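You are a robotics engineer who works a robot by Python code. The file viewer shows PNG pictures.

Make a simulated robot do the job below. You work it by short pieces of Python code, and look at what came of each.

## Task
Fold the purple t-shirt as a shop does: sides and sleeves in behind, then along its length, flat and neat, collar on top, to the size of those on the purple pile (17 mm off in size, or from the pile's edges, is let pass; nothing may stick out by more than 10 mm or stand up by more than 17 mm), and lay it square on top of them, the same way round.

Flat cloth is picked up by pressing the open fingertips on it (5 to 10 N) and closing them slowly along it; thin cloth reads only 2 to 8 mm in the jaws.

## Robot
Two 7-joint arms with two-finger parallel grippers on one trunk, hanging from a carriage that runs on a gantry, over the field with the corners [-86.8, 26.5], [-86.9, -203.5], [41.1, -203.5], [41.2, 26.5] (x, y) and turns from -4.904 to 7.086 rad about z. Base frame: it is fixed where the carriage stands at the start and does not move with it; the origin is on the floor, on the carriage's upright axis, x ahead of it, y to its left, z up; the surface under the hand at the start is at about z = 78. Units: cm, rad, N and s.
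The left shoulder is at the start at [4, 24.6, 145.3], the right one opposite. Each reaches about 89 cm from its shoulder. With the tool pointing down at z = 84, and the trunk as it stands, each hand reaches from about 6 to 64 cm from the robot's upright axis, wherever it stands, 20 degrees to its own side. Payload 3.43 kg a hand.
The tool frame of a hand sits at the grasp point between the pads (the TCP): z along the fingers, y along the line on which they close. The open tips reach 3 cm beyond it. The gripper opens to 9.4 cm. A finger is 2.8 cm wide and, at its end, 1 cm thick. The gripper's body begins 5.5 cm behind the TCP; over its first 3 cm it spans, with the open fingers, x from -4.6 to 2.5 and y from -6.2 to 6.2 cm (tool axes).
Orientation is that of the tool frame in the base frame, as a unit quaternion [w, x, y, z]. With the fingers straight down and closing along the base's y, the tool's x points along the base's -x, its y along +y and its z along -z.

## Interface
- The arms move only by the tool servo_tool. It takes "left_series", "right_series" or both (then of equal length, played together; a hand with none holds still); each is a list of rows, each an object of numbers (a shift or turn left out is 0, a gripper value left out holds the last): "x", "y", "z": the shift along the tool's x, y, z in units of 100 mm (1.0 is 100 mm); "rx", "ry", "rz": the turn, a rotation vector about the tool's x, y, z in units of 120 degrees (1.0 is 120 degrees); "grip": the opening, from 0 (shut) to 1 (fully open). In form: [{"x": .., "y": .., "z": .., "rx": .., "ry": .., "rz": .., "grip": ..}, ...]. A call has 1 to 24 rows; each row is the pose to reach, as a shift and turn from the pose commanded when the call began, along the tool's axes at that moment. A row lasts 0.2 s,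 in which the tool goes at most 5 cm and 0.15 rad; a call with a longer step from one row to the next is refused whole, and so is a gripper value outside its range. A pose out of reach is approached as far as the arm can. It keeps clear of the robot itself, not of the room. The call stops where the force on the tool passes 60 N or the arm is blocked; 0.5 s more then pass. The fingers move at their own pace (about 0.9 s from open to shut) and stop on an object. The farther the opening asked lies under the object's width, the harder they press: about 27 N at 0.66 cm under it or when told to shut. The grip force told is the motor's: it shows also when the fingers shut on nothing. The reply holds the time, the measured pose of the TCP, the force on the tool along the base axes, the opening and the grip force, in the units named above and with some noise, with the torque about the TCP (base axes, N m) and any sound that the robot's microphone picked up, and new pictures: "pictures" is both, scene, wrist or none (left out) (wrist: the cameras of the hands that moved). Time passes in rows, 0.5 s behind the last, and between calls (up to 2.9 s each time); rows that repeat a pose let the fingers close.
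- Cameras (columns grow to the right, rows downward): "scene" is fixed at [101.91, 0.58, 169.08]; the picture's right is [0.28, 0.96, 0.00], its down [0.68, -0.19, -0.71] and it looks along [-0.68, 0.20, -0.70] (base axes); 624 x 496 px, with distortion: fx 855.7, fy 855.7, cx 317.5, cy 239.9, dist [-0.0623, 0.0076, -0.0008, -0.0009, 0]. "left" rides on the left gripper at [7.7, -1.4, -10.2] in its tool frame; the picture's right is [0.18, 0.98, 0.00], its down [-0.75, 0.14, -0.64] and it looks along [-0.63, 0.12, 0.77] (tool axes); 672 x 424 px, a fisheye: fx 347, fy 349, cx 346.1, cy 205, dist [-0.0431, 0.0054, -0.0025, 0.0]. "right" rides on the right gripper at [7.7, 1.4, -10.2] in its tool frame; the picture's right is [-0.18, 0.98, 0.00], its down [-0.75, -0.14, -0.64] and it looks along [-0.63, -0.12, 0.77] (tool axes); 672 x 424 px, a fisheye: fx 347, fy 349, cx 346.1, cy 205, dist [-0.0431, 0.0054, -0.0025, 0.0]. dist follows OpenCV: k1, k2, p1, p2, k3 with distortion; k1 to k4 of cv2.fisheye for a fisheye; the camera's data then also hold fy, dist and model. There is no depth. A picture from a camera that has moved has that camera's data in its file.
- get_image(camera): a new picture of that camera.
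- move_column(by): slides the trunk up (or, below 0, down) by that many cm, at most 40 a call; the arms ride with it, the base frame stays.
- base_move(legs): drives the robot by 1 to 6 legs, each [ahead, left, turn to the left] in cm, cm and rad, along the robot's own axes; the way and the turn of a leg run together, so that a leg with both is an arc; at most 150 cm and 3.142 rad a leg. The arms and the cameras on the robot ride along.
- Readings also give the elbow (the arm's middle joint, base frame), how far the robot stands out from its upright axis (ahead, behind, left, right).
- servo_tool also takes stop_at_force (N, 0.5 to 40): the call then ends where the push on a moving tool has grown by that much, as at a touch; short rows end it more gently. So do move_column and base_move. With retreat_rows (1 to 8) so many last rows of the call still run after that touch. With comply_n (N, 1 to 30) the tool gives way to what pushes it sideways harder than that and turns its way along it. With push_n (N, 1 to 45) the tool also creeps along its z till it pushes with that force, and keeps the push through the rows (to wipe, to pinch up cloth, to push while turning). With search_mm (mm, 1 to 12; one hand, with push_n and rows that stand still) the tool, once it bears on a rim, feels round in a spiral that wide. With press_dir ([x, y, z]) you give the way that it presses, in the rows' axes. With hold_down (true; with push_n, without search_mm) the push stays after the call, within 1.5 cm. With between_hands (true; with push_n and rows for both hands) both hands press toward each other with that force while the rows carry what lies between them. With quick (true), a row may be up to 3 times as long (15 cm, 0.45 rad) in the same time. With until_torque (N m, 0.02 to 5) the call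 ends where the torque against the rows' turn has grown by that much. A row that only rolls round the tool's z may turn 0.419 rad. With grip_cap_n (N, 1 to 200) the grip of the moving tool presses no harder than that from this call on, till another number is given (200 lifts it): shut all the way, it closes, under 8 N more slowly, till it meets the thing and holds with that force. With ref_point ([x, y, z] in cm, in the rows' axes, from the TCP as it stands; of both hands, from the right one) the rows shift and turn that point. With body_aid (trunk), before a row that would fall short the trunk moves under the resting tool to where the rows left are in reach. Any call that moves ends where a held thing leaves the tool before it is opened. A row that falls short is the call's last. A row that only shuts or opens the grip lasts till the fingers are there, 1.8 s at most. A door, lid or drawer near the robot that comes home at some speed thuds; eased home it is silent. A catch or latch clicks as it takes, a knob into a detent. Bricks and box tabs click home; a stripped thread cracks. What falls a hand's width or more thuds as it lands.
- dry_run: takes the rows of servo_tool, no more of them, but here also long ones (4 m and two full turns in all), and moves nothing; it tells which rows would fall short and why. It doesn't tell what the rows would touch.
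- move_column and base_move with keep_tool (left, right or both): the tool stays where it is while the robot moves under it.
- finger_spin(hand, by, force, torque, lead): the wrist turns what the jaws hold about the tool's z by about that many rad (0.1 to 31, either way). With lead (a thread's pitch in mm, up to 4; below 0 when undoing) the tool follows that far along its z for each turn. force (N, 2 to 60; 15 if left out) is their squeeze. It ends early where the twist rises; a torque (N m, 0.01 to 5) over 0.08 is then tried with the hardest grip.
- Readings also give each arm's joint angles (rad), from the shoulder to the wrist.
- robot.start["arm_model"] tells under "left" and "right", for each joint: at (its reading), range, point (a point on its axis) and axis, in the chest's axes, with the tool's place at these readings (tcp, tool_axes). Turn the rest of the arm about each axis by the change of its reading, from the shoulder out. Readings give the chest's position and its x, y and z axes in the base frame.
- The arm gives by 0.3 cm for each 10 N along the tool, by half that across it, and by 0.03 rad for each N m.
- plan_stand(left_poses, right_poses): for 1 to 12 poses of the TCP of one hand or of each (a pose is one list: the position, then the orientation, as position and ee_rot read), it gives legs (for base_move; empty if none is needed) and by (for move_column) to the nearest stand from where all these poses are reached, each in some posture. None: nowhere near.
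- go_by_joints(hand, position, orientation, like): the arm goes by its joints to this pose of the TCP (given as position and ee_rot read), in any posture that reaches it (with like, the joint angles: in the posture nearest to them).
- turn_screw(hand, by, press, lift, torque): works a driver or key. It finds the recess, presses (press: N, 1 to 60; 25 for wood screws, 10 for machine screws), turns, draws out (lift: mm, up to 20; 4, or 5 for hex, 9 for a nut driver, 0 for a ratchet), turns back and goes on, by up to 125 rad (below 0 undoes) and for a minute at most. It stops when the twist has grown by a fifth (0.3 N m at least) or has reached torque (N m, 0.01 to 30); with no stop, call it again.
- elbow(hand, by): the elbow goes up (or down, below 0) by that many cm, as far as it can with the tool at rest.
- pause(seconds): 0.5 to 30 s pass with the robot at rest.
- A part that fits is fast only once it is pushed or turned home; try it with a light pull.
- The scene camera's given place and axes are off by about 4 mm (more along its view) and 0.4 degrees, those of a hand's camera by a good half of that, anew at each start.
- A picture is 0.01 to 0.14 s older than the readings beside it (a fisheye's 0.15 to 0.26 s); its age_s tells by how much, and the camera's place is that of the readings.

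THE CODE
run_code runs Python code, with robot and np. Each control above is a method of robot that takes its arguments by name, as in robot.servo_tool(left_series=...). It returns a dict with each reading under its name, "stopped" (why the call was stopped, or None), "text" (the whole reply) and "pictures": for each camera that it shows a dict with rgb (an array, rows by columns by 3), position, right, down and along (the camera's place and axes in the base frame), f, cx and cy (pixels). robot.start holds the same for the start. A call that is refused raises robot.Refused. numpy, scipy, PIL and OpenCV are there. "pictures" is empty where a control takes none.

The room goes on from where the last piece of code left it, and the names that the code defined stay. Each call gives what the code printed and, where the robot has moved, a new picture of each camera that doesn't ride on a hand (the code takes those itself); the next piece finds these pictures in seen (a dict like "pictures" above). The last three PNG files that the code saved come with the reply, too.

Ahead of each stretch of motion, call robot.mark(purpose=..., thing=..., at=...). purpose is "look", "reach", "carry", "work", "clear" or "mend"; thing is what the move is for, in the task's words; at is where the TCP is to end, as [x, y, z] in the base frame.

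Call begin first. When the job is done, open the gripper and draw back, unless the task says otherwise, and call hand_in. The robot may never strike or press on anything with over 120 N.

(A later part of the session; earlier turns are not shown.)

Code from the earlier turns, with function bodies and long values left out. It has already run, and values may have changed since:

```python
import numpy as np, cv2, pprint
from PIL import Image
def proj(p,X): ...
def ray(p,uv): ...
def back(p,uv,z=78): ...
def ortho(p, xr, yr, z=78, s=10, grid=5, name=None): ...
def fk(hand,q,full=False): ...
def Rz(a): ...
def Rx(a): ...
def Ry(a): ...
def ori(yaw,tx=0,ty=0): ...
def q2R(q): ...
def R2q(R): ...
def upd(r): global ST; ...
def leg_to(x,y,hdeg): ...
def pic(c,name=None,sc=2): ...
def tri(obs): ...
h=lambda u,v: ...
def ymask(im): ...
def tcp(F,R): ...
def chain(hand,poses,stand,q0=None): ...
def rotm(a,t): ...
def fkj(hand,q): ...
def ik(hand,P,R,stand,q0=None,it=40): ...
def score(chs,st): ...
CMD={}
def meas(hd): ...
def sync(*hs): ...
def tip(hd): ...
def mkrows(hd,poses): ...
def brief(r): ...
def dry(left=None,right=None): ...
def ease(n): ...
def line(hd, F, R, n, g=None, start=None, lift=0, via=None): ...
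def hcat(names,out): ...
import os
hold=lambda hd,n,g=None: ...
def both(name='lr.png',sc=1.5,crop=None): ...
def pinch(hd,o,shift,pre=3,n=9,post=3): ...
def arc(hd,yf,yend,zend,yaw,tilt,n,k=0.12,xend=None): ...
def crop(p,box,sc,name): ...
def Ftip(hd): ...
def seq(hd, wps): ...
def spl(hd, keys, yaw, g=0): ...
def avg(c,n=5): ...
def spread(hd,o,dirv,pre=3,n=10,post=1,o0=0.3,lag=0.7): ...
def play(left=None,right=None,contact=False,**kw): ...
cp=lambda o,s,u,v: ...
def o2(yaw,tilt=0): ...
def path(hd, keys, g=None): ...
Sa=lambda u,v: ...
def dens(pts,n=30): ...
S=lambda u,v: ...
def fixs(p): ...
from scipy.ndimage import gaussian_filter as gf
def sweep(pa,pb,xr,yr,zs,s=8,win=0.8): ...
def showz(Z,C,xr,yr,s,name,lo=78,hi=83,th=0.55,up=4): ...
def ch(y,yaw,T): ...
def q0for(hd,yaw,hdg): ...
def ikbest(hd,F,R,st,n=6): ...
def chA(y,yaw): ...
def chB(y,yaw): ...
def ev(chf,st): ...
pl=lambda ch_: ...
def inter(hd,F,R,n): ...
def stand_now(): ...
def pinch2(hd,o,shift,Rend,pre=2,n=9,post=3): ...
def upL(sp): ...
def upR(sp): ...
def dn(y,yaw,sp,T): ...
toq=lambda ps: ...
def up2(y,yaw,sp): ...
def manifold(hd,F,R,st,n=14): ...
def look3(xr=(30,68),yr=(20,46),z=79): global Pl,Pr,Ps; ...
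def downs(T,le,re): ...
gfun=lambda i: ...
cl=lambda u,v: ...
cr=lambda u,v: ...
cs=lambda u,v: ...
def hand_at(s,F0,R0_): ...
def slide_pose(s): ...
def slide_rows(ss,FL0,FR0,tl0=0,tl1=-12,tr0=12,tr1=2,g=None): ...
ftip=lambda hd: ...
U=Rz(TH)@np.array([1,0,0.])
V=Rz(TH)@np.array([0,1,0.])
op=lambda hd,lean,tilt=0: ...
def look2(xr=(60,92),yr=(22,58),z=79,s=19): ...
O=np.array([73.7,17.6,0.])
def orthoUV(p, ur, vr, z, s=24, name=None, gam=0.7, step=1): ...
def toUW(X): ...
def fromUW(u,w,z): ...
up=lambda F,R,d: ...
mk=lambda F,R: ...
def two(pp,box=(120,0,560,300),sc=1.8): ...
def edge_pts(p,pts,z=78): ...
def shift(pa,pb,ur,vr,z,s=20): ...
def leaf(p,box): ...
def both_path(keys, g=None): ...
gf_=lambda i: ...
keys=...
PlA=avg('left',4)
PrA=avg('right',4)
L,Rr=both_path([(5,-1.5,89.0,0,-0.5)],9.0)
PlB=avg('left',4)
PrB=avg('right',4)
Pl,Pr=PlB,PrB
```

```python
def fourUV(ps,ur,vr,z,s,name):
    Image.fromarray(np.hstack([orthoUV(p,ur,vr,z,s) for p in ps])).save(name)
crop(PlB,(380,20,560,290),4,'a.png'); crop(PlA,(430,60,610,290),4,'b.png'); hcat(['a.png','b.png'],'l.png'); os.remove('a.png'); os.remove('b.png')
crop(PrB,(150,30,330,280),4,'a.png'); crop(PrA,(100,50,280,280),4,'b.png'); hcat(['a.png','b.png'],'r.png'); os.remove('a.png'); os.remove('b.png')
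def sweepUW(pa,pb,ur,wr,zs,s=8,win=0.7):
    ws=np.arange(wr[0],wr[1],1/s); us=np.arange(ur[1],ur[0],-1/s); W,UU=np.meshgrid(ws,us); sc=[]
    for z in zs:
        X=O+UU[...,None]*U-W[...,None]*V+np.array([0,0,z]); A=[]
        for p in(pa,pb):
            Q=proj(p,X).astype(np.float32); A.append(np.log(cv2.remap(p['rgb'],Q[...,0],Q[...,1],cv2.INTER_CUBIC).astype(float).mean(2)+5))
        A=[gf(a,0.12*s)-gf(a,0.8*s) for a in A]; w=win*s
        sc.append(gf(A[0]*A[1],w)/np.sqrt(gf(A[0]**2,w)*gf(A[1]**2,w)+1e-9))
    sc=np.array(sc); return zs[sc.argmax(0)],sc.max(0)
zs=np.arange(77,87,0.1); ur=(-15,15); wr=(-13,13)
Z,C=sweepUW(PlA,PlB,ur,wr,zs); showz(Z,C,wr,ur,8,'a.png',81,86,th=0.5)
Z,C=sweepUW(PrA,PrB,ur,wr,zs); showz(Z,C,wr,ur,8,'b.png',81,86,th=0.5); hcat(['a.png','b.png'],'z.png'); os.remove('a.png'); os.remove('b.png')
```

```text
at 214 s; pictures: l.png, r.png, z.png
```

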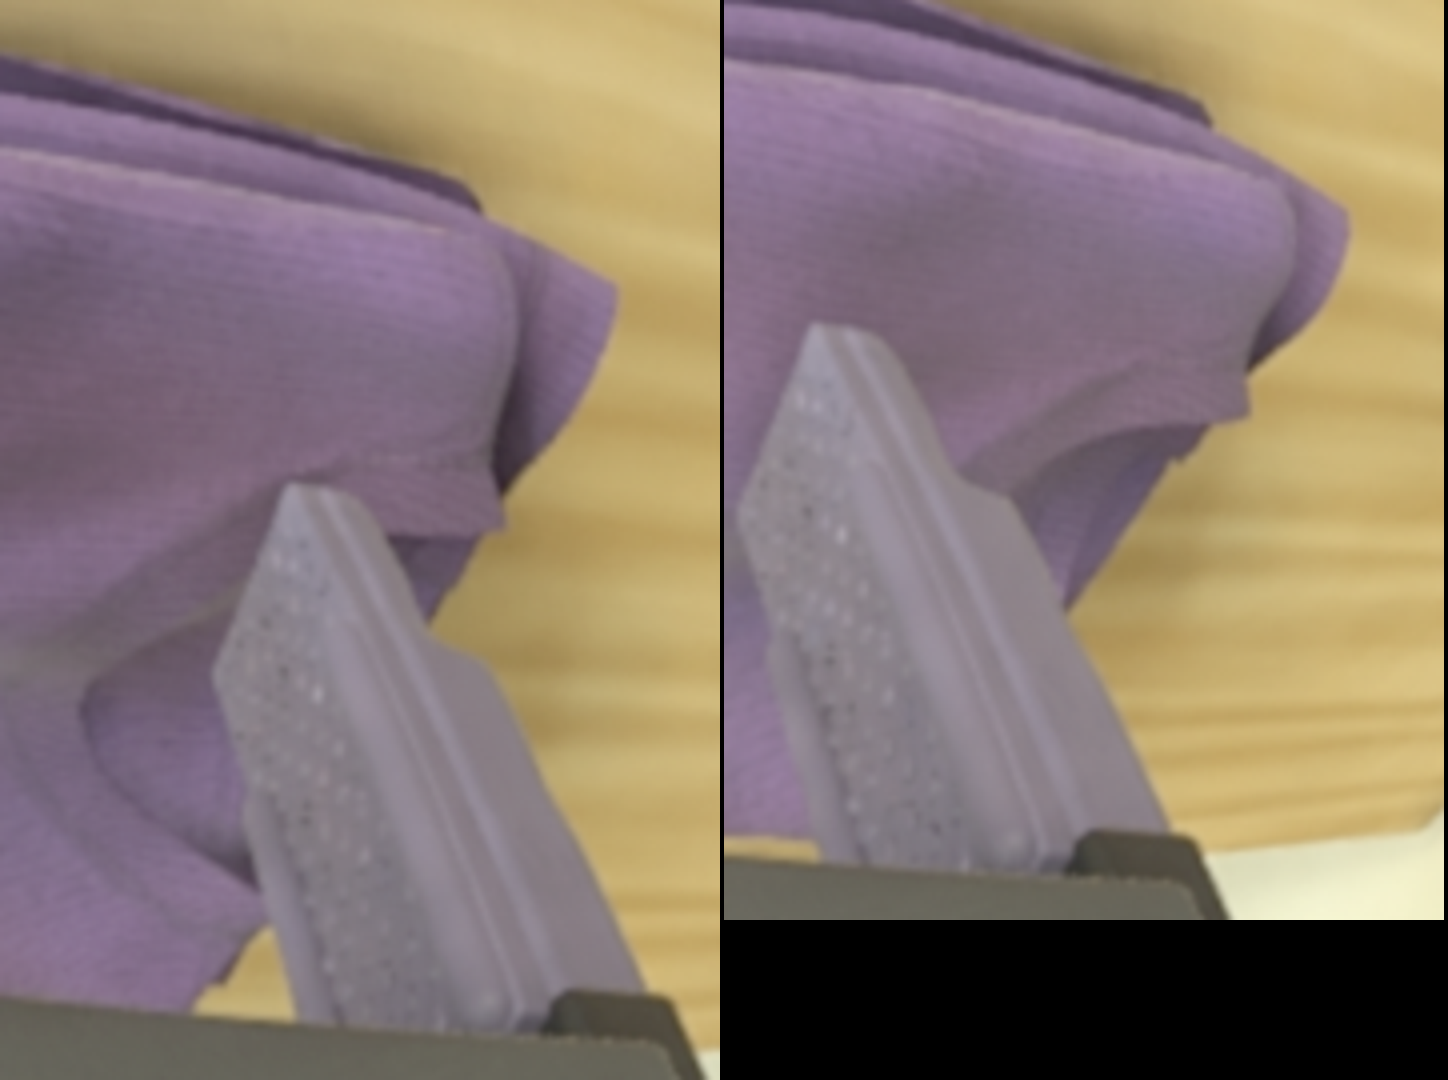

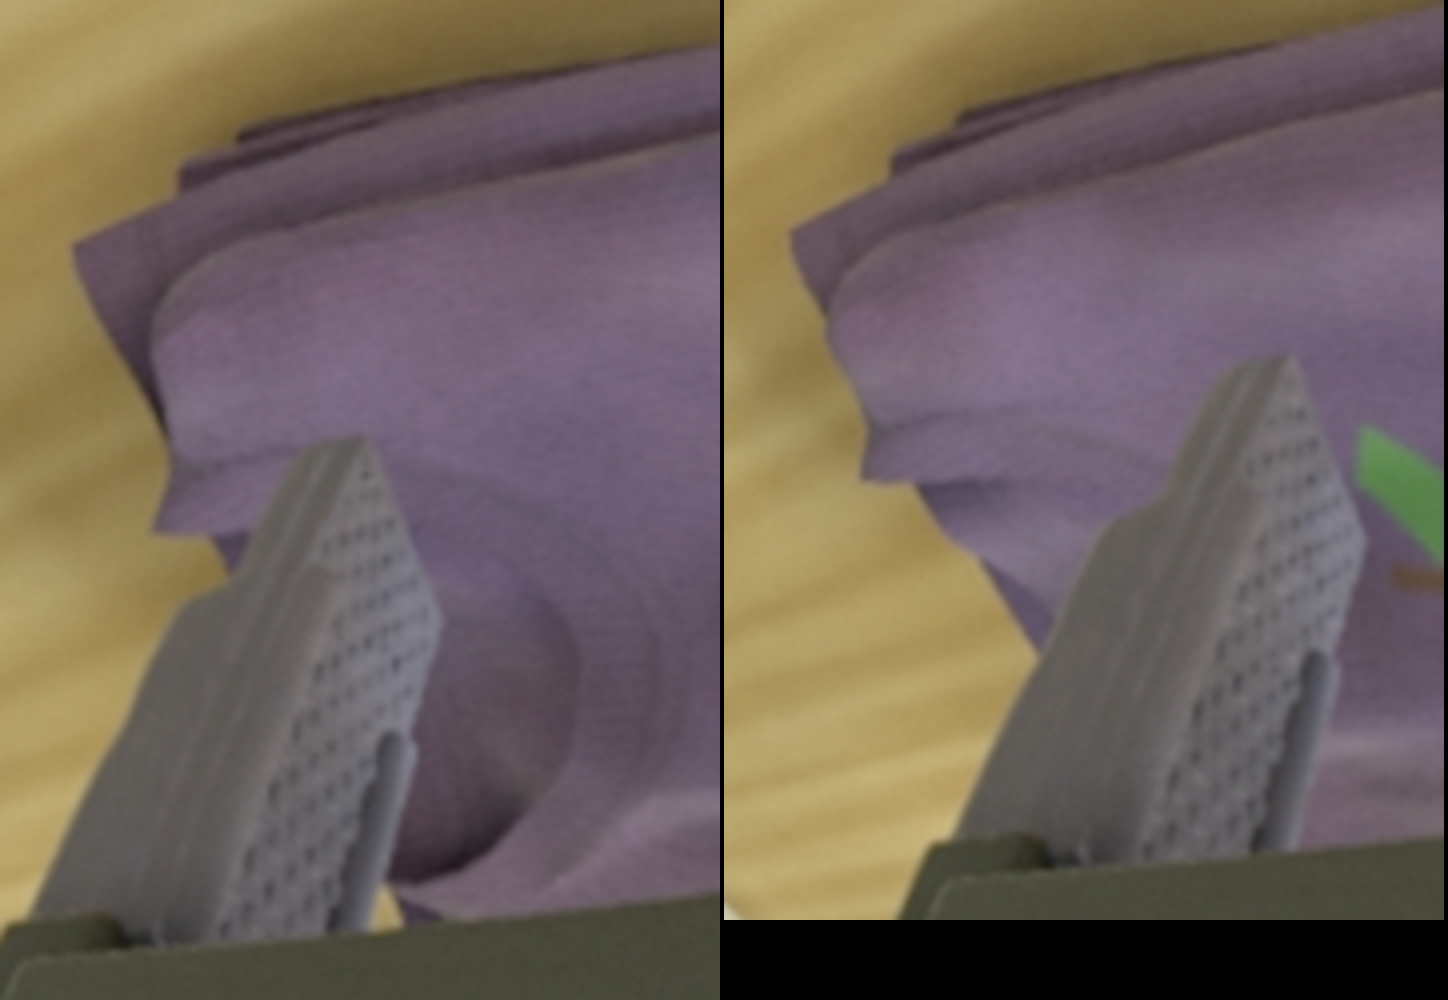

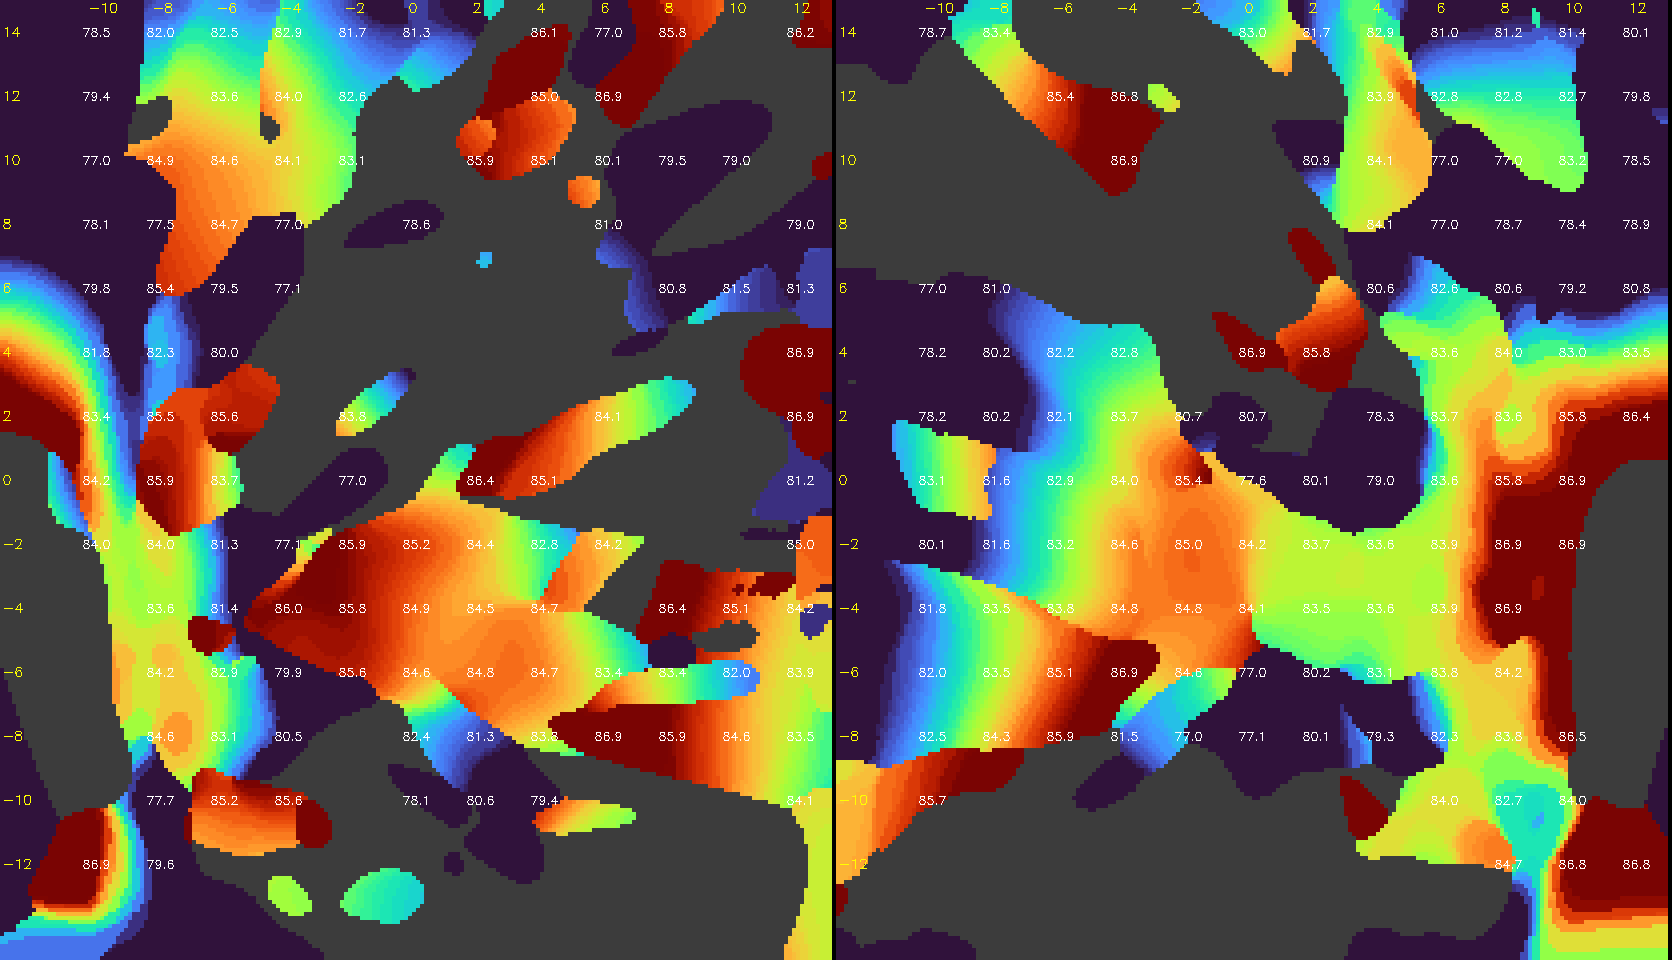

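```python
lB=lambda u,v:(PlB,cp((380,20),4,u,v)); lA=lambda u,v:(PlA,cp((430,60),4,u,v)); rB=lambda u,v:(PrB,cp((150,30),4,u,v)); rA=lambda u,v:(PrA,cp((100,50),4,u,v))
def T(nm,*o): X,res=tri(list(o)); print(nm,toUW(X).round(2),res.round(2))
def Bk(nm,o,zs): print(nm,[toUW(np.array(back(o[0],o[1],z)).ravel()).round(2) for z in zs])
T('L hem',lB(618,292),lA(626,222)); Bk('  ',lB(618,292),(82,82.5,83))
T('L collar',lB(505,527),lA(526,413)); T('L collar+',lB(505,527),rB(385,885))
T('R hem',rB(74,245),rA(67,236)); T('R hem+',rB(74,245),lB(226,982))
T('R collar',rB(155,530),rA(139,478)); T('R collar+',rB(155,530),lB(268,915))
T('neck',lB(80,705),rB(582,660))
Bk('L shoulder',lB(500,250),(83.5,84,84.5)); Bk('R shoulder',rB(175,285),(83.5,84,84.5))
Bk('pile top hem R',rB(182,163),(80.1,80.5)); T('  ',rB(182,163),rA(168,158))
Bk('pile bottom hem R',rB(240,135),(78.3,78.7)); T('  ',rB(240,135),rA(235,115))
Image.fromarray(np.hstack([orthoUV(p,(-16,16),(-13,13),84.0,26) for p in(PlB,PrB)])).save('a.png')
Image.fromarray(np.hstack([orthoUV(p,(-16,16),(-13,13),84.0,26) for p in(PlA,PrA)])).save('b.png')
```

```text
L hem [ 8.81 -9.58 84.57] [0. 0.]
   [array([10.61, -8.77, 82.  ]), array([10.26, -8.93, 82.5 ]), array([ 9.91, -9.09, 83.  ])]
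L collar [ 8.28 -5.65 85.36] [0.04 0.04]
L collar+ [ 9.27 -4.86 84.13] [0.1 0.1]
R hem [ 9.65  9.34 83.12] [0.01 0.01]
R hem+ [ 9.73  9.3  82.9 ] [0.05 0.05]
R collar [ 9.77  4.59 84.41] [0.01 0.01]
R collar+ [ 8.99  4.91 84.71] [0.46 0.46]
neck [ 3.33  0.29 84.28] [0.16 0.16]
L shoulder [array([ 7.26, -9.24, 83.5 ]), array([ 6.97, -9.4 , 84.  ]), array([ 6.69, -9.56, 84.5 ])]
R shoulder [array([ 7.98,  8.27, 83.5 ]), array([ 7.7 ,  8.44, 84.  ]), array([ 7.41,  8.62, 84.5 ])]
pile top hem R [array([ 8.86,  9.27, 80.1 ]), array([ 8.65,  9.37, 80.5 ])]
   [ 8.49  9.42 80.8 ] [0.02 0.02]
pile bottom hem R [array([ 8.46,  8.98, 78.3 ]), array([ 8.27,  9.07, 78.7 ])]
   [ 8.39  9.08 78.42] [0.07 0.07]
at 214 s; pictures: a.png, b.png
```

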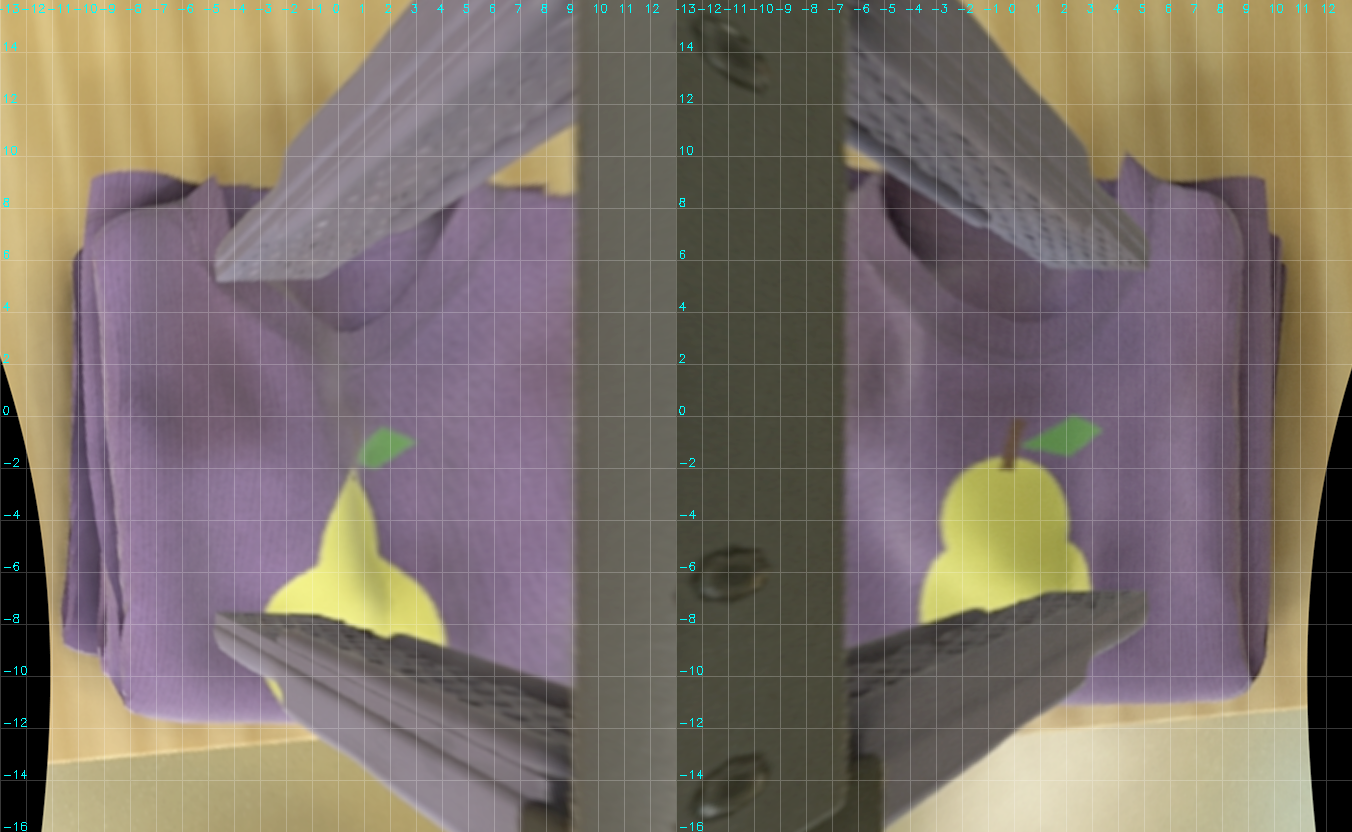

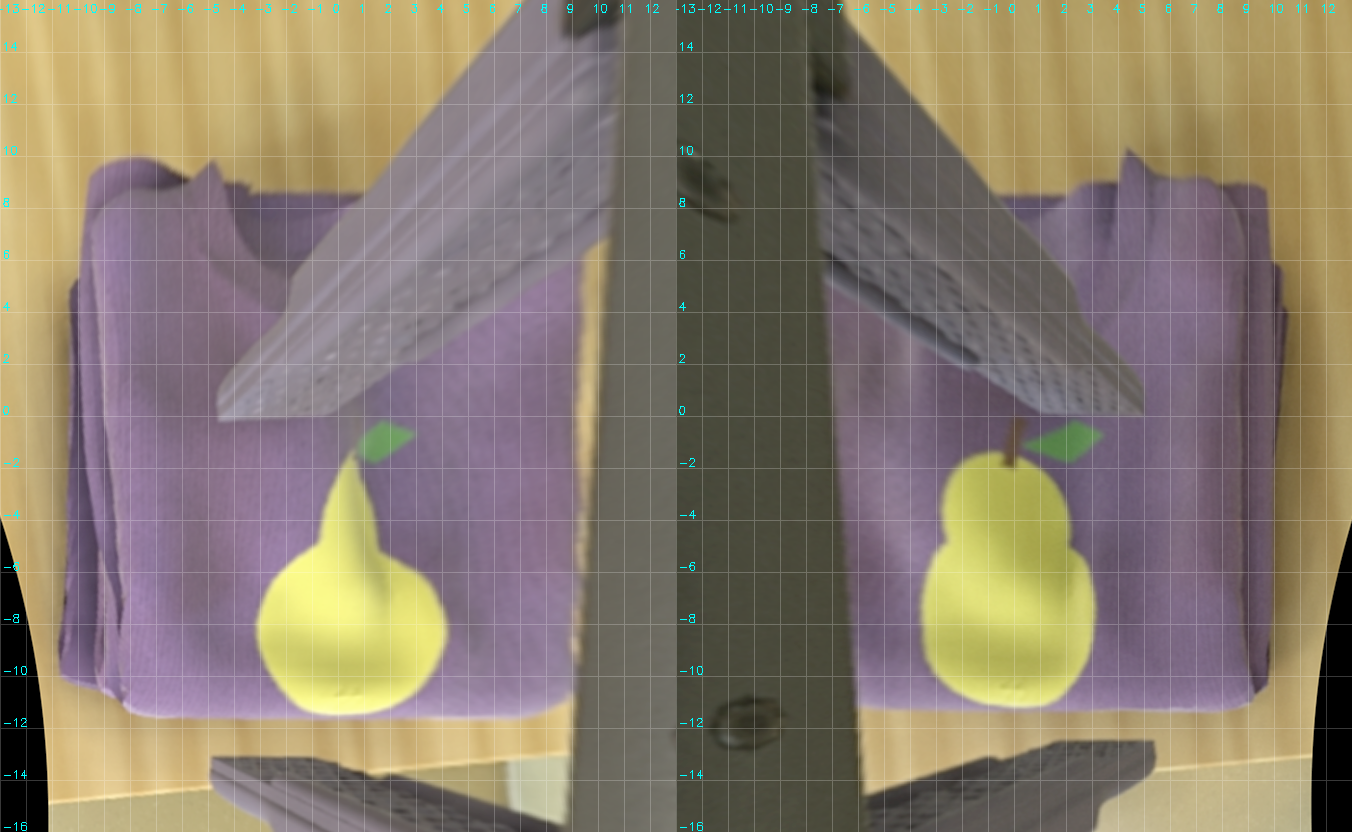

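```python
RL0=op('left',3,0); RR0=op('right',3,0)
robot.mark(purpose='reach',thing='purple t-shirt',at=list(fromUW(4.6,-6.3,86.3)))
L=path('left',[(5,fromUW(4.2,-6.4,86.2),RL0),(10,fromUW(4.4,-6.4,83.35),RL0)],2.5); Rr=path('right',[(5,fromUW(4.9,6.0,86.2),RR0),(10,fromUW(5.1,6.0,83.25),RR0)],2.5)
dry(L,Rr)
r=play(L,Rr,contact=True)
PlC=avg('left',3); PrC=avg('right',3)
Image.fromarray(two((PlC,PrC),(60,0,620,300),1.4)).save('lr.png')
Image.fromarray(np.hstack([orthoUV(p,(-15,14),vr,83.0,34) for p,vr in((PlC,(-12,3)),(PrC,(-3,12)))])).save('a.png')
print(toUW(tip('left')),toUW(tip('right')))
```

```text
every row is in reach
t 217.0 stopped None
  left tip [67.75 22.59 83.38] z-axis [ 0.06 -0.   -1.  ] F [0.4, -1.4, 2.6] w 3.85 gf 0.5 q [0.929, -0.063, -1.55, 0.909, -1.124, -0.515, 1.26]
  right tip [80.16 22.04 83.23] z-axis [-0.05  0.01 -1.  ] F [0.5, 0.4, 2.4] w 3.86 gf 0.1 q [0.927, 0.419, -1.412, 1.066, -1.15, -0.387, 0.07]
  > left joints allow a turn about the tool's z of: [5.061, -2.967]
  > right joints allow a turn about the tool's z of: [5.585, -3.665]
  > stops so far: 1
[ 4.4  -6.4  83.38] [ 5.04  6.01 83.23]
at 217 s; pictures: scene, lr.png, a.png
```

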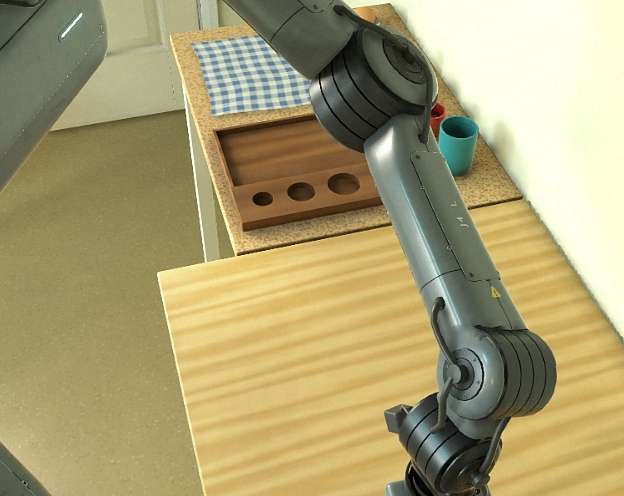

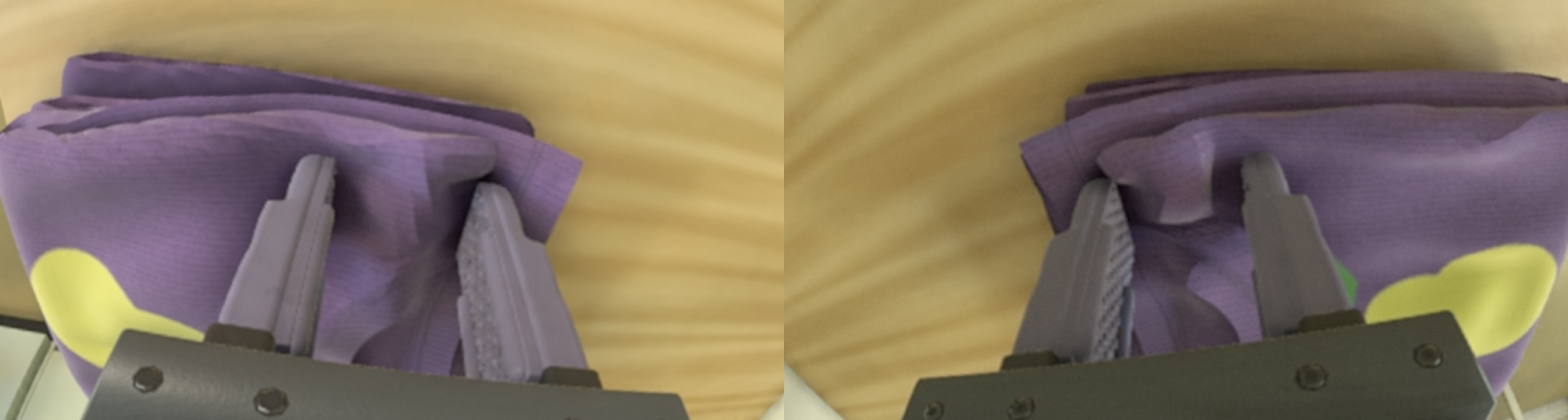

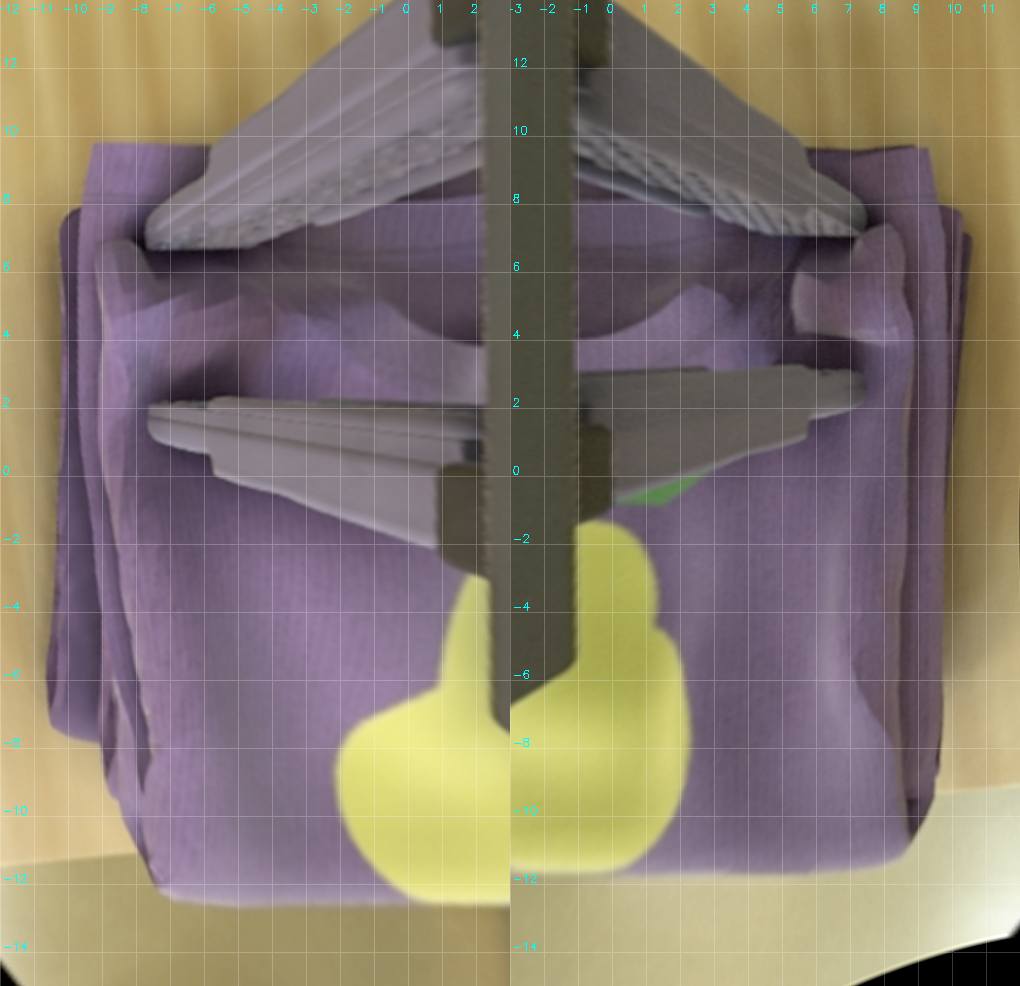

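```python
g=robot.get_image(camera='left'); print(g['text'])
Pl=avg('left',3); Pr=avg('right',3)
Image.fromarray(two((Pl,Pr),(230,40,500,290),2.9)[:, :783]).save('a.png')
Image.fromarray(two((Pr,),(190,40,460,290),2.9)).save('b.png'); hcat(['a.png','b.png'],'lr.png'); os.remove('a.png'); os.remove('b.png')
Image.fromarray(np.hstack([orthoUV(p,(-4,14),vr,83.3,40) for p,vr in((Pl,(-12,3)),(Pr,(-3,12)))])).save('a.png')
```

```text
taken
at 218 s; pictures: lr.png, a.png
```

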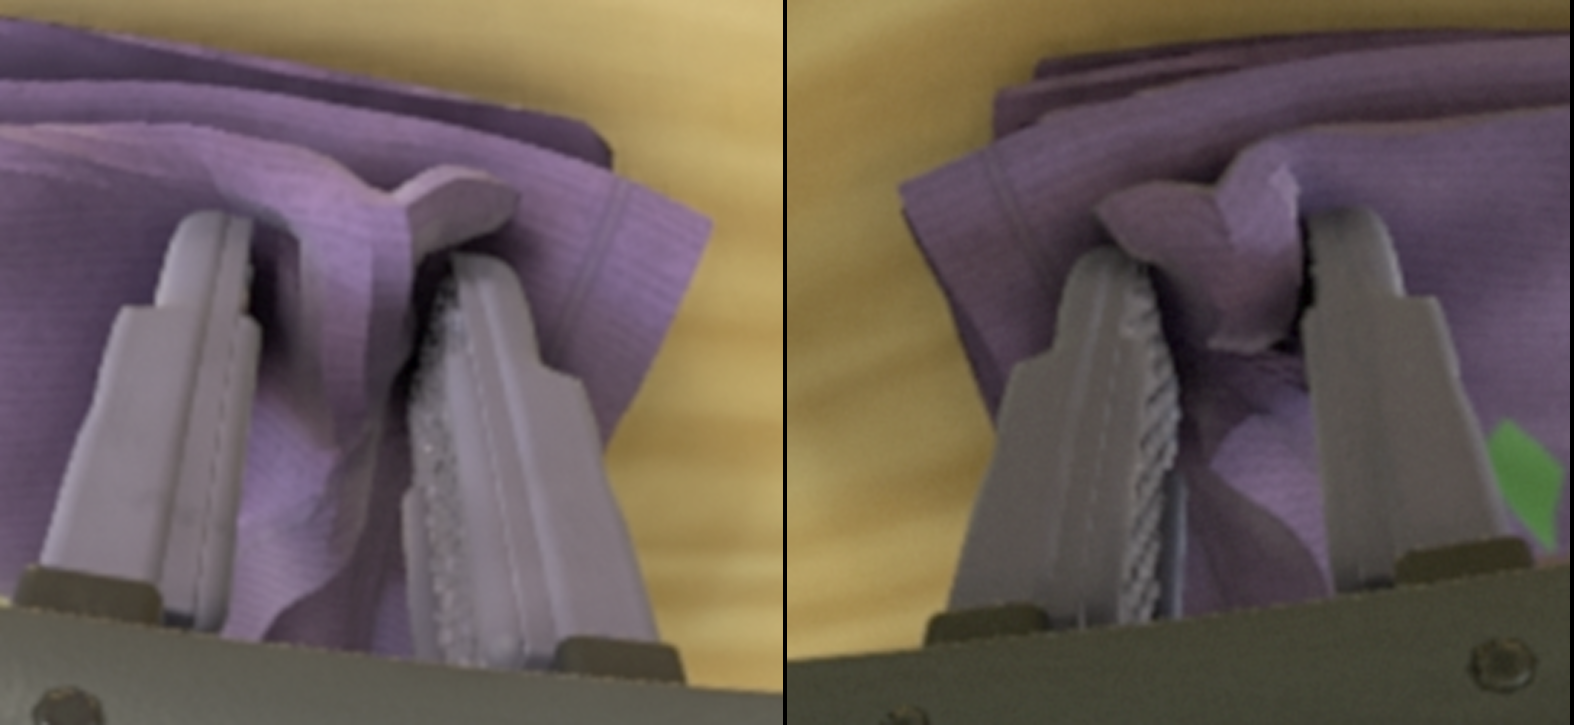

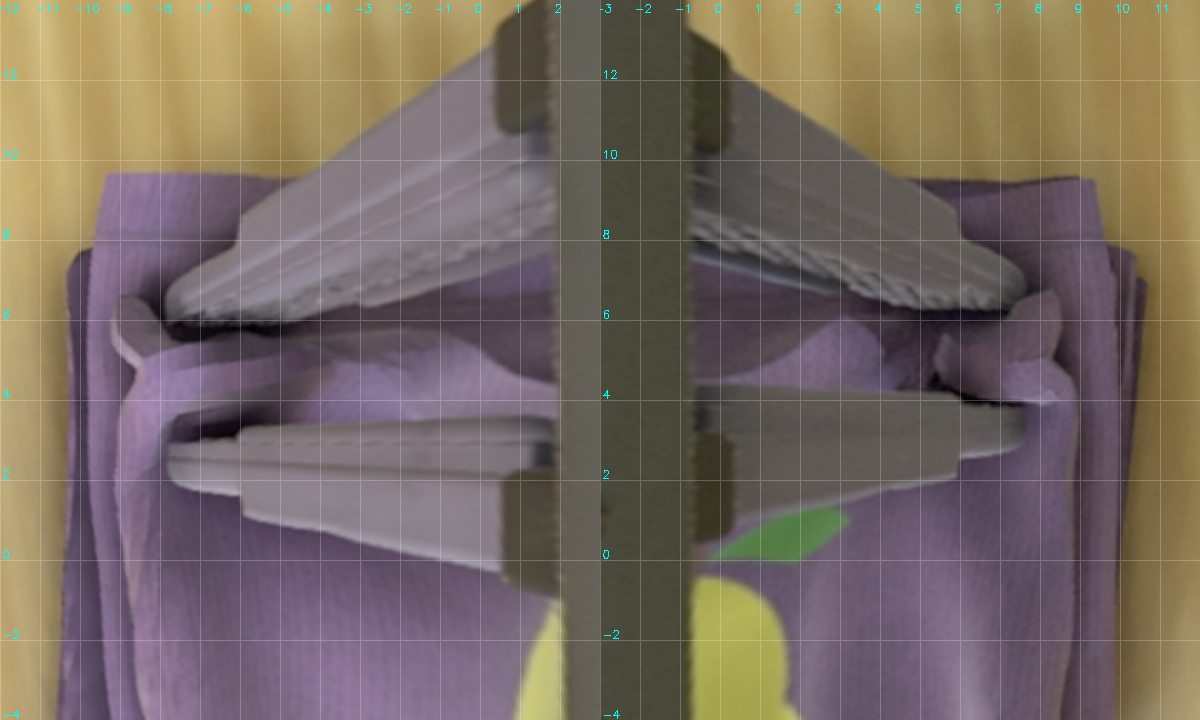

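```python
robot.mark(purpose='mend',thing='purple t-shirt',at=list(fromUW(6.1,-6.3,86.3)))
def spread(hd,o0,o1,n,extra=(0,0,0),post=2):
    P,R=CMD[hd]; out=[]
    for i in range(1,n+post+1):
        s=min(1,i/n); sg=min(1,max(0,(i-0.3)/n))
        out.append((P+s*((o1-o0)/2*U+np.array(extra)),R,o0+(o1-o0)*sg))
    return out
r=play(spread('left',2.5,5.8,8,-0.2*V),spread('right',2.5,5.8,8,-0.2*V),contact=True,grip_cap_n=200)
Pl=avg('left',3); Pr=avg('right',3)
Image.fromarray(two((Pl,Pr),(60,0,620,300),1.4)).save('lr.png')
Image.fromarray(np.hstack([orthoUV(p,(-15,14),vr,83.3,34) for p,vr in((Pl,(-12,3)),(Pr,(-3,12)))])).save('a.png')
print(toUW(tip('left')),toUW(tip('right')))
```

```text
t 219.9 stopped None
  left tip [68.12 24.23 83.43] z-axis [ 0.06 -0.01 -1.  ] F [0.9, -1.4, 0.5] w 5.67 gf 0.0 q [0.944, -0.077, -1.541, 0.841, -1.115, -0.48, 1.213]
  right tip [80.51 23.72 83.29] z-axis [-0.05  0.   -1.  ] F [-1.5, -0.7, -1.5] w 5.7 gf 0.9 q [0.949, 0.363, -1.415, 0.965, -1.148, -0.361, 0.03]
  > left joints allow a turn about the tool's z of: [4.887, -2.967]
  > right joints allow a turn about the tool's z of: [5.585, -3.665]
  > stops so far: 1
[ 6.07 -6.19 83.43] [ 6.75  6.19 83.29]
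at 220 s; pictures: scene, lr.png, a.png
```

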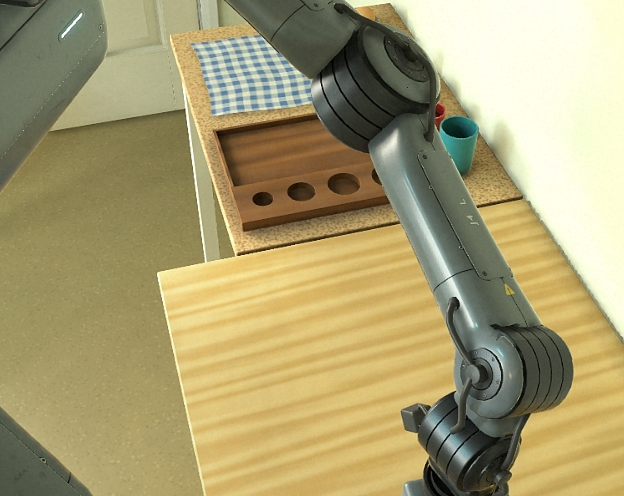

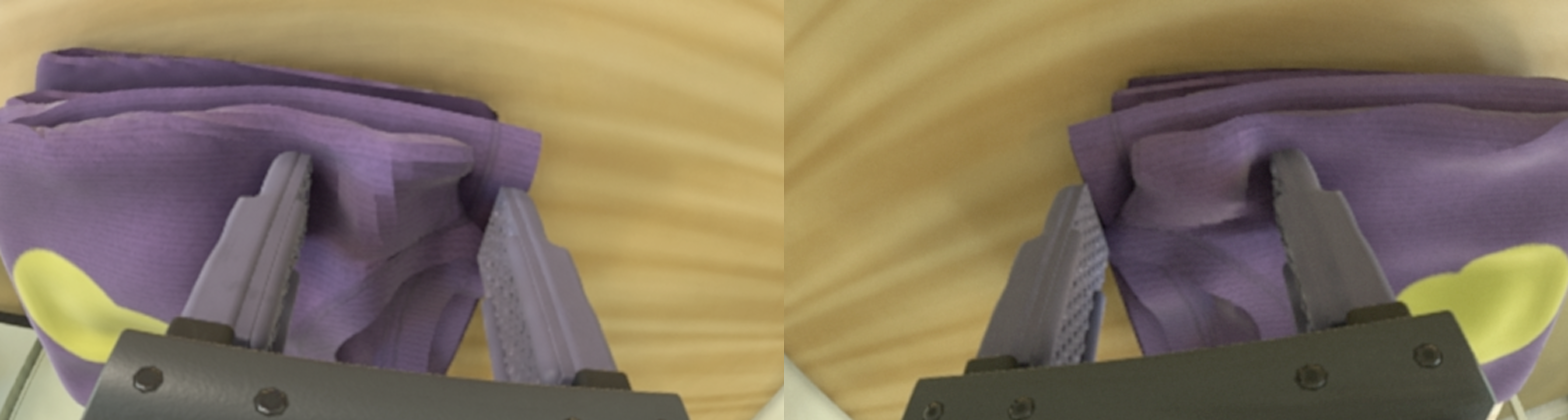

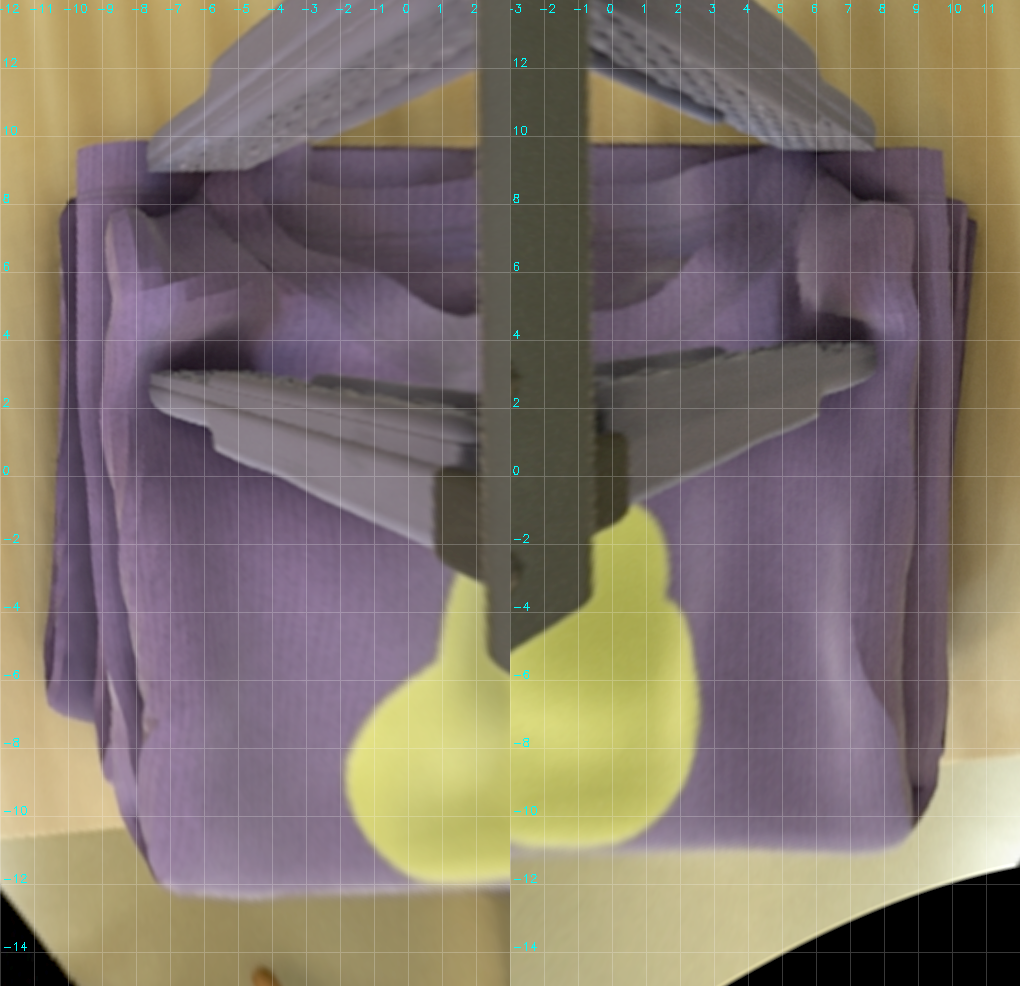

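```python
a=toUW(ftip('left')); b=toUW(ftip('right'))
robot.mark(purpose='work',thing='purple t-shirt',at=list(fromUW(a[0]+3.5,a[1],91)))
ks=[(2,0.3,0.6),(5,1.8,1.0),(8,3.4,1.2),(11,3.8,3.5),(14,2.0,6.0)]
gq=lambda i:5.7 if i<11 else 9.2
L=path('left',[(k,fromUW(a[0]+du,a[1],a[2]+dz),RL0) for k,du,dz in ks],gq); Rr=path('right',[(k,fromUW(b[0]+du,b[1],b[2]+dz),RR0) for k,du,dz in ks],gq)
dry(L,Rr)
r=play(L,Rr)
PlD=avg('left',4); PrD=avg('right',4); Pl,Pr=PlD,PrD
Image.fromarray(two((Pl,Pr),(60,0,620,300),1.4)).save('lr.png')
Image.fromarray(np.hstack([orthoUV(p,(-16,16),(-13,13),84.0,26) for p in(Pl,Pr)])).save('a.png')
print(toUW(Pl['position']),toUW(Pr['position']))
```

```text
every row is in reach
t 223.2 stopped None
  left tip [68.21 26.35 89.38] z-axis [ 0.06 -0.01 -1.  ] F [0.8, 0.9, -0.7] w 9.16 gf 0.1 q [1.019, -0.014, -1.459, 0.983, -1.271, -0.501, 1.307]
  right tip [80.74 25.65 89.25] z-axis [-0.05  0.01 -1.  ] F [-1.1, 0.4, -1.3] w 9.18 gf 0.0 q [1.026, 0.384, -1.36, 1.054, -1.286, -0.374, 0.119]
  > left joints allow a turn about the tool's z of: [5.061, -2.793]
  > right joints allow a turn about the tool's z of: [3.142, -3.665]
  > stops so far: 1
[  6.69 -14.81 102.16] [  7.26  14.63 102.09]
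at 223 s; pictures: scene, lr.png, a.png
```

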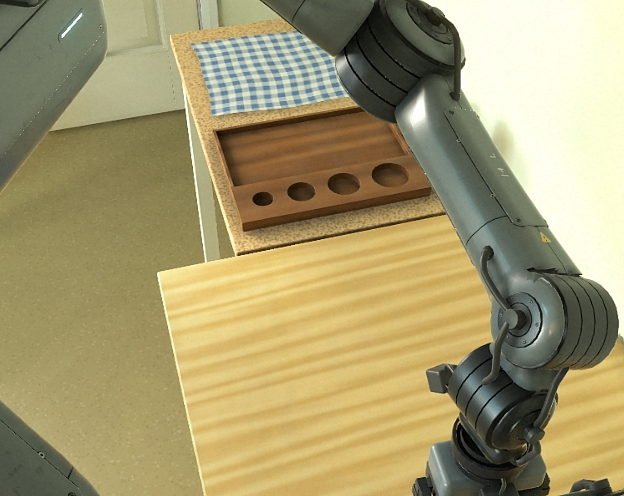

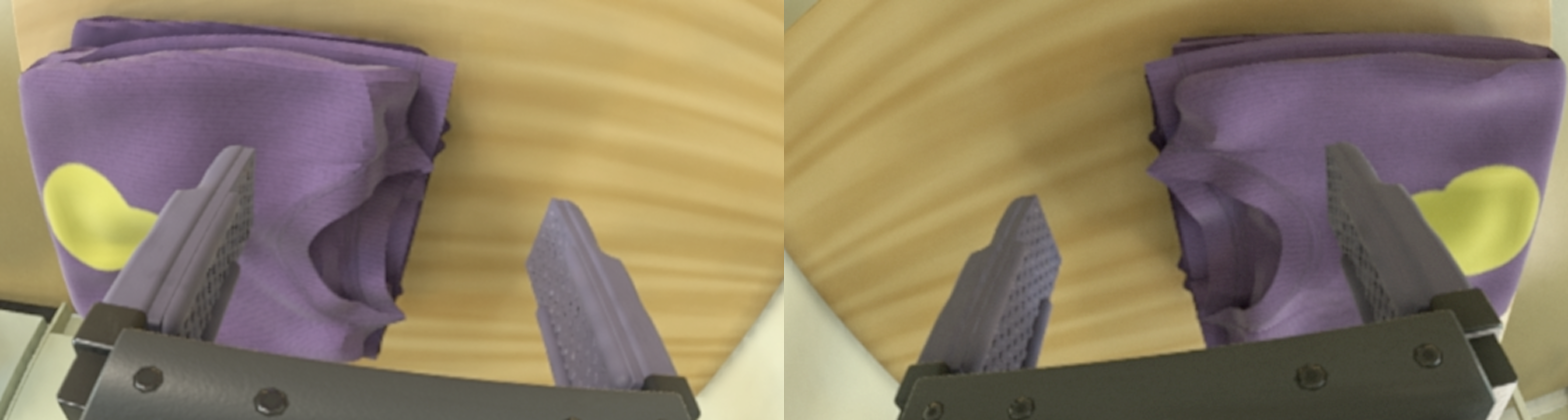

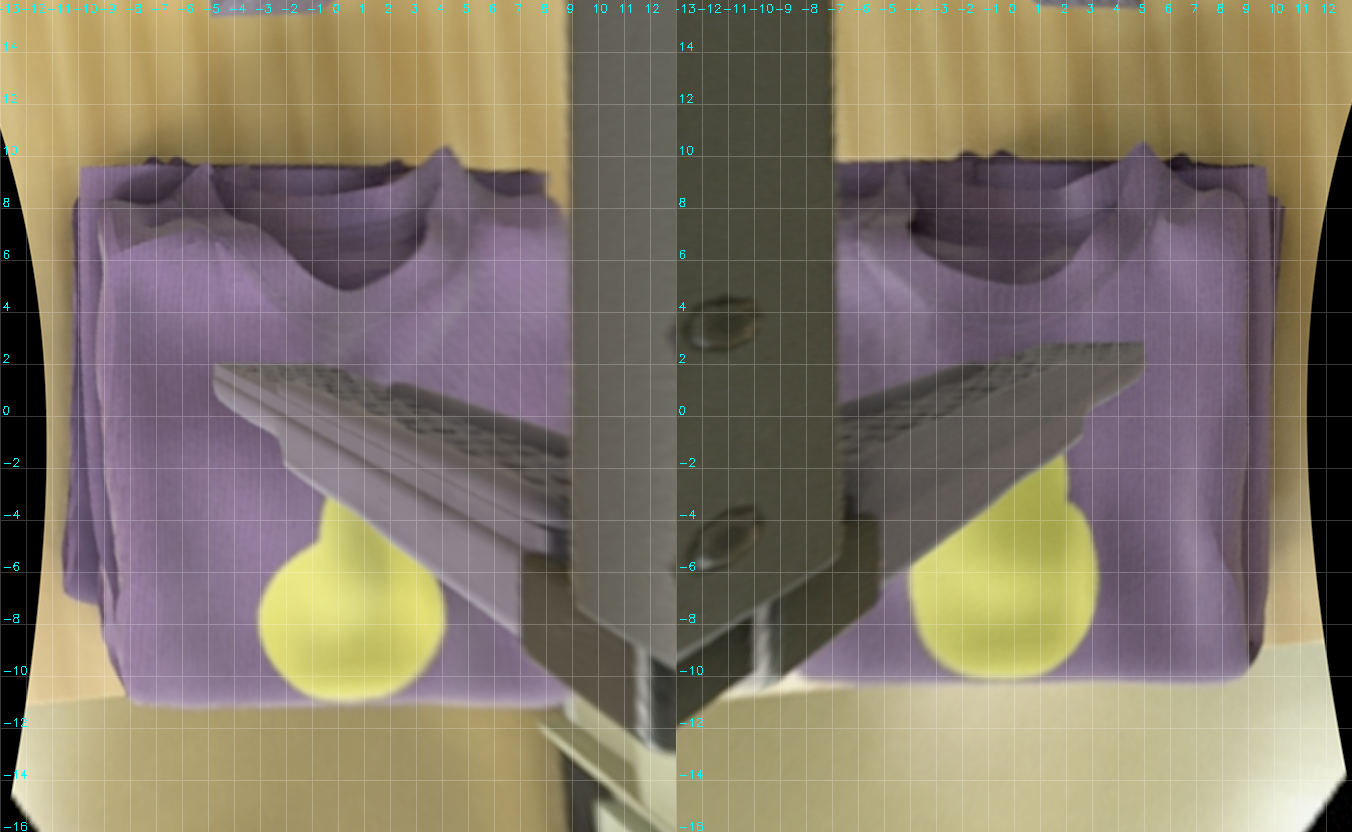

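```python
crop(PlD,(240,20,410,270),5,'a.png'); crop(PrD,(290,10,460,260),5,'b.png'); hcat(['a.png','b.png'],'lr.png'); os.remove('a.png'); os.remove('b.png')
Image.fromarray(np.vstack([np.hstack([orthoUV(p,(1,12),(-12,12),z,32) for p in(PlD,PrD)]) for z in(83.4,84.2,85.0)])).save('a.png')
```

```text
at 223 s; pictures: lr.png, a.png
```

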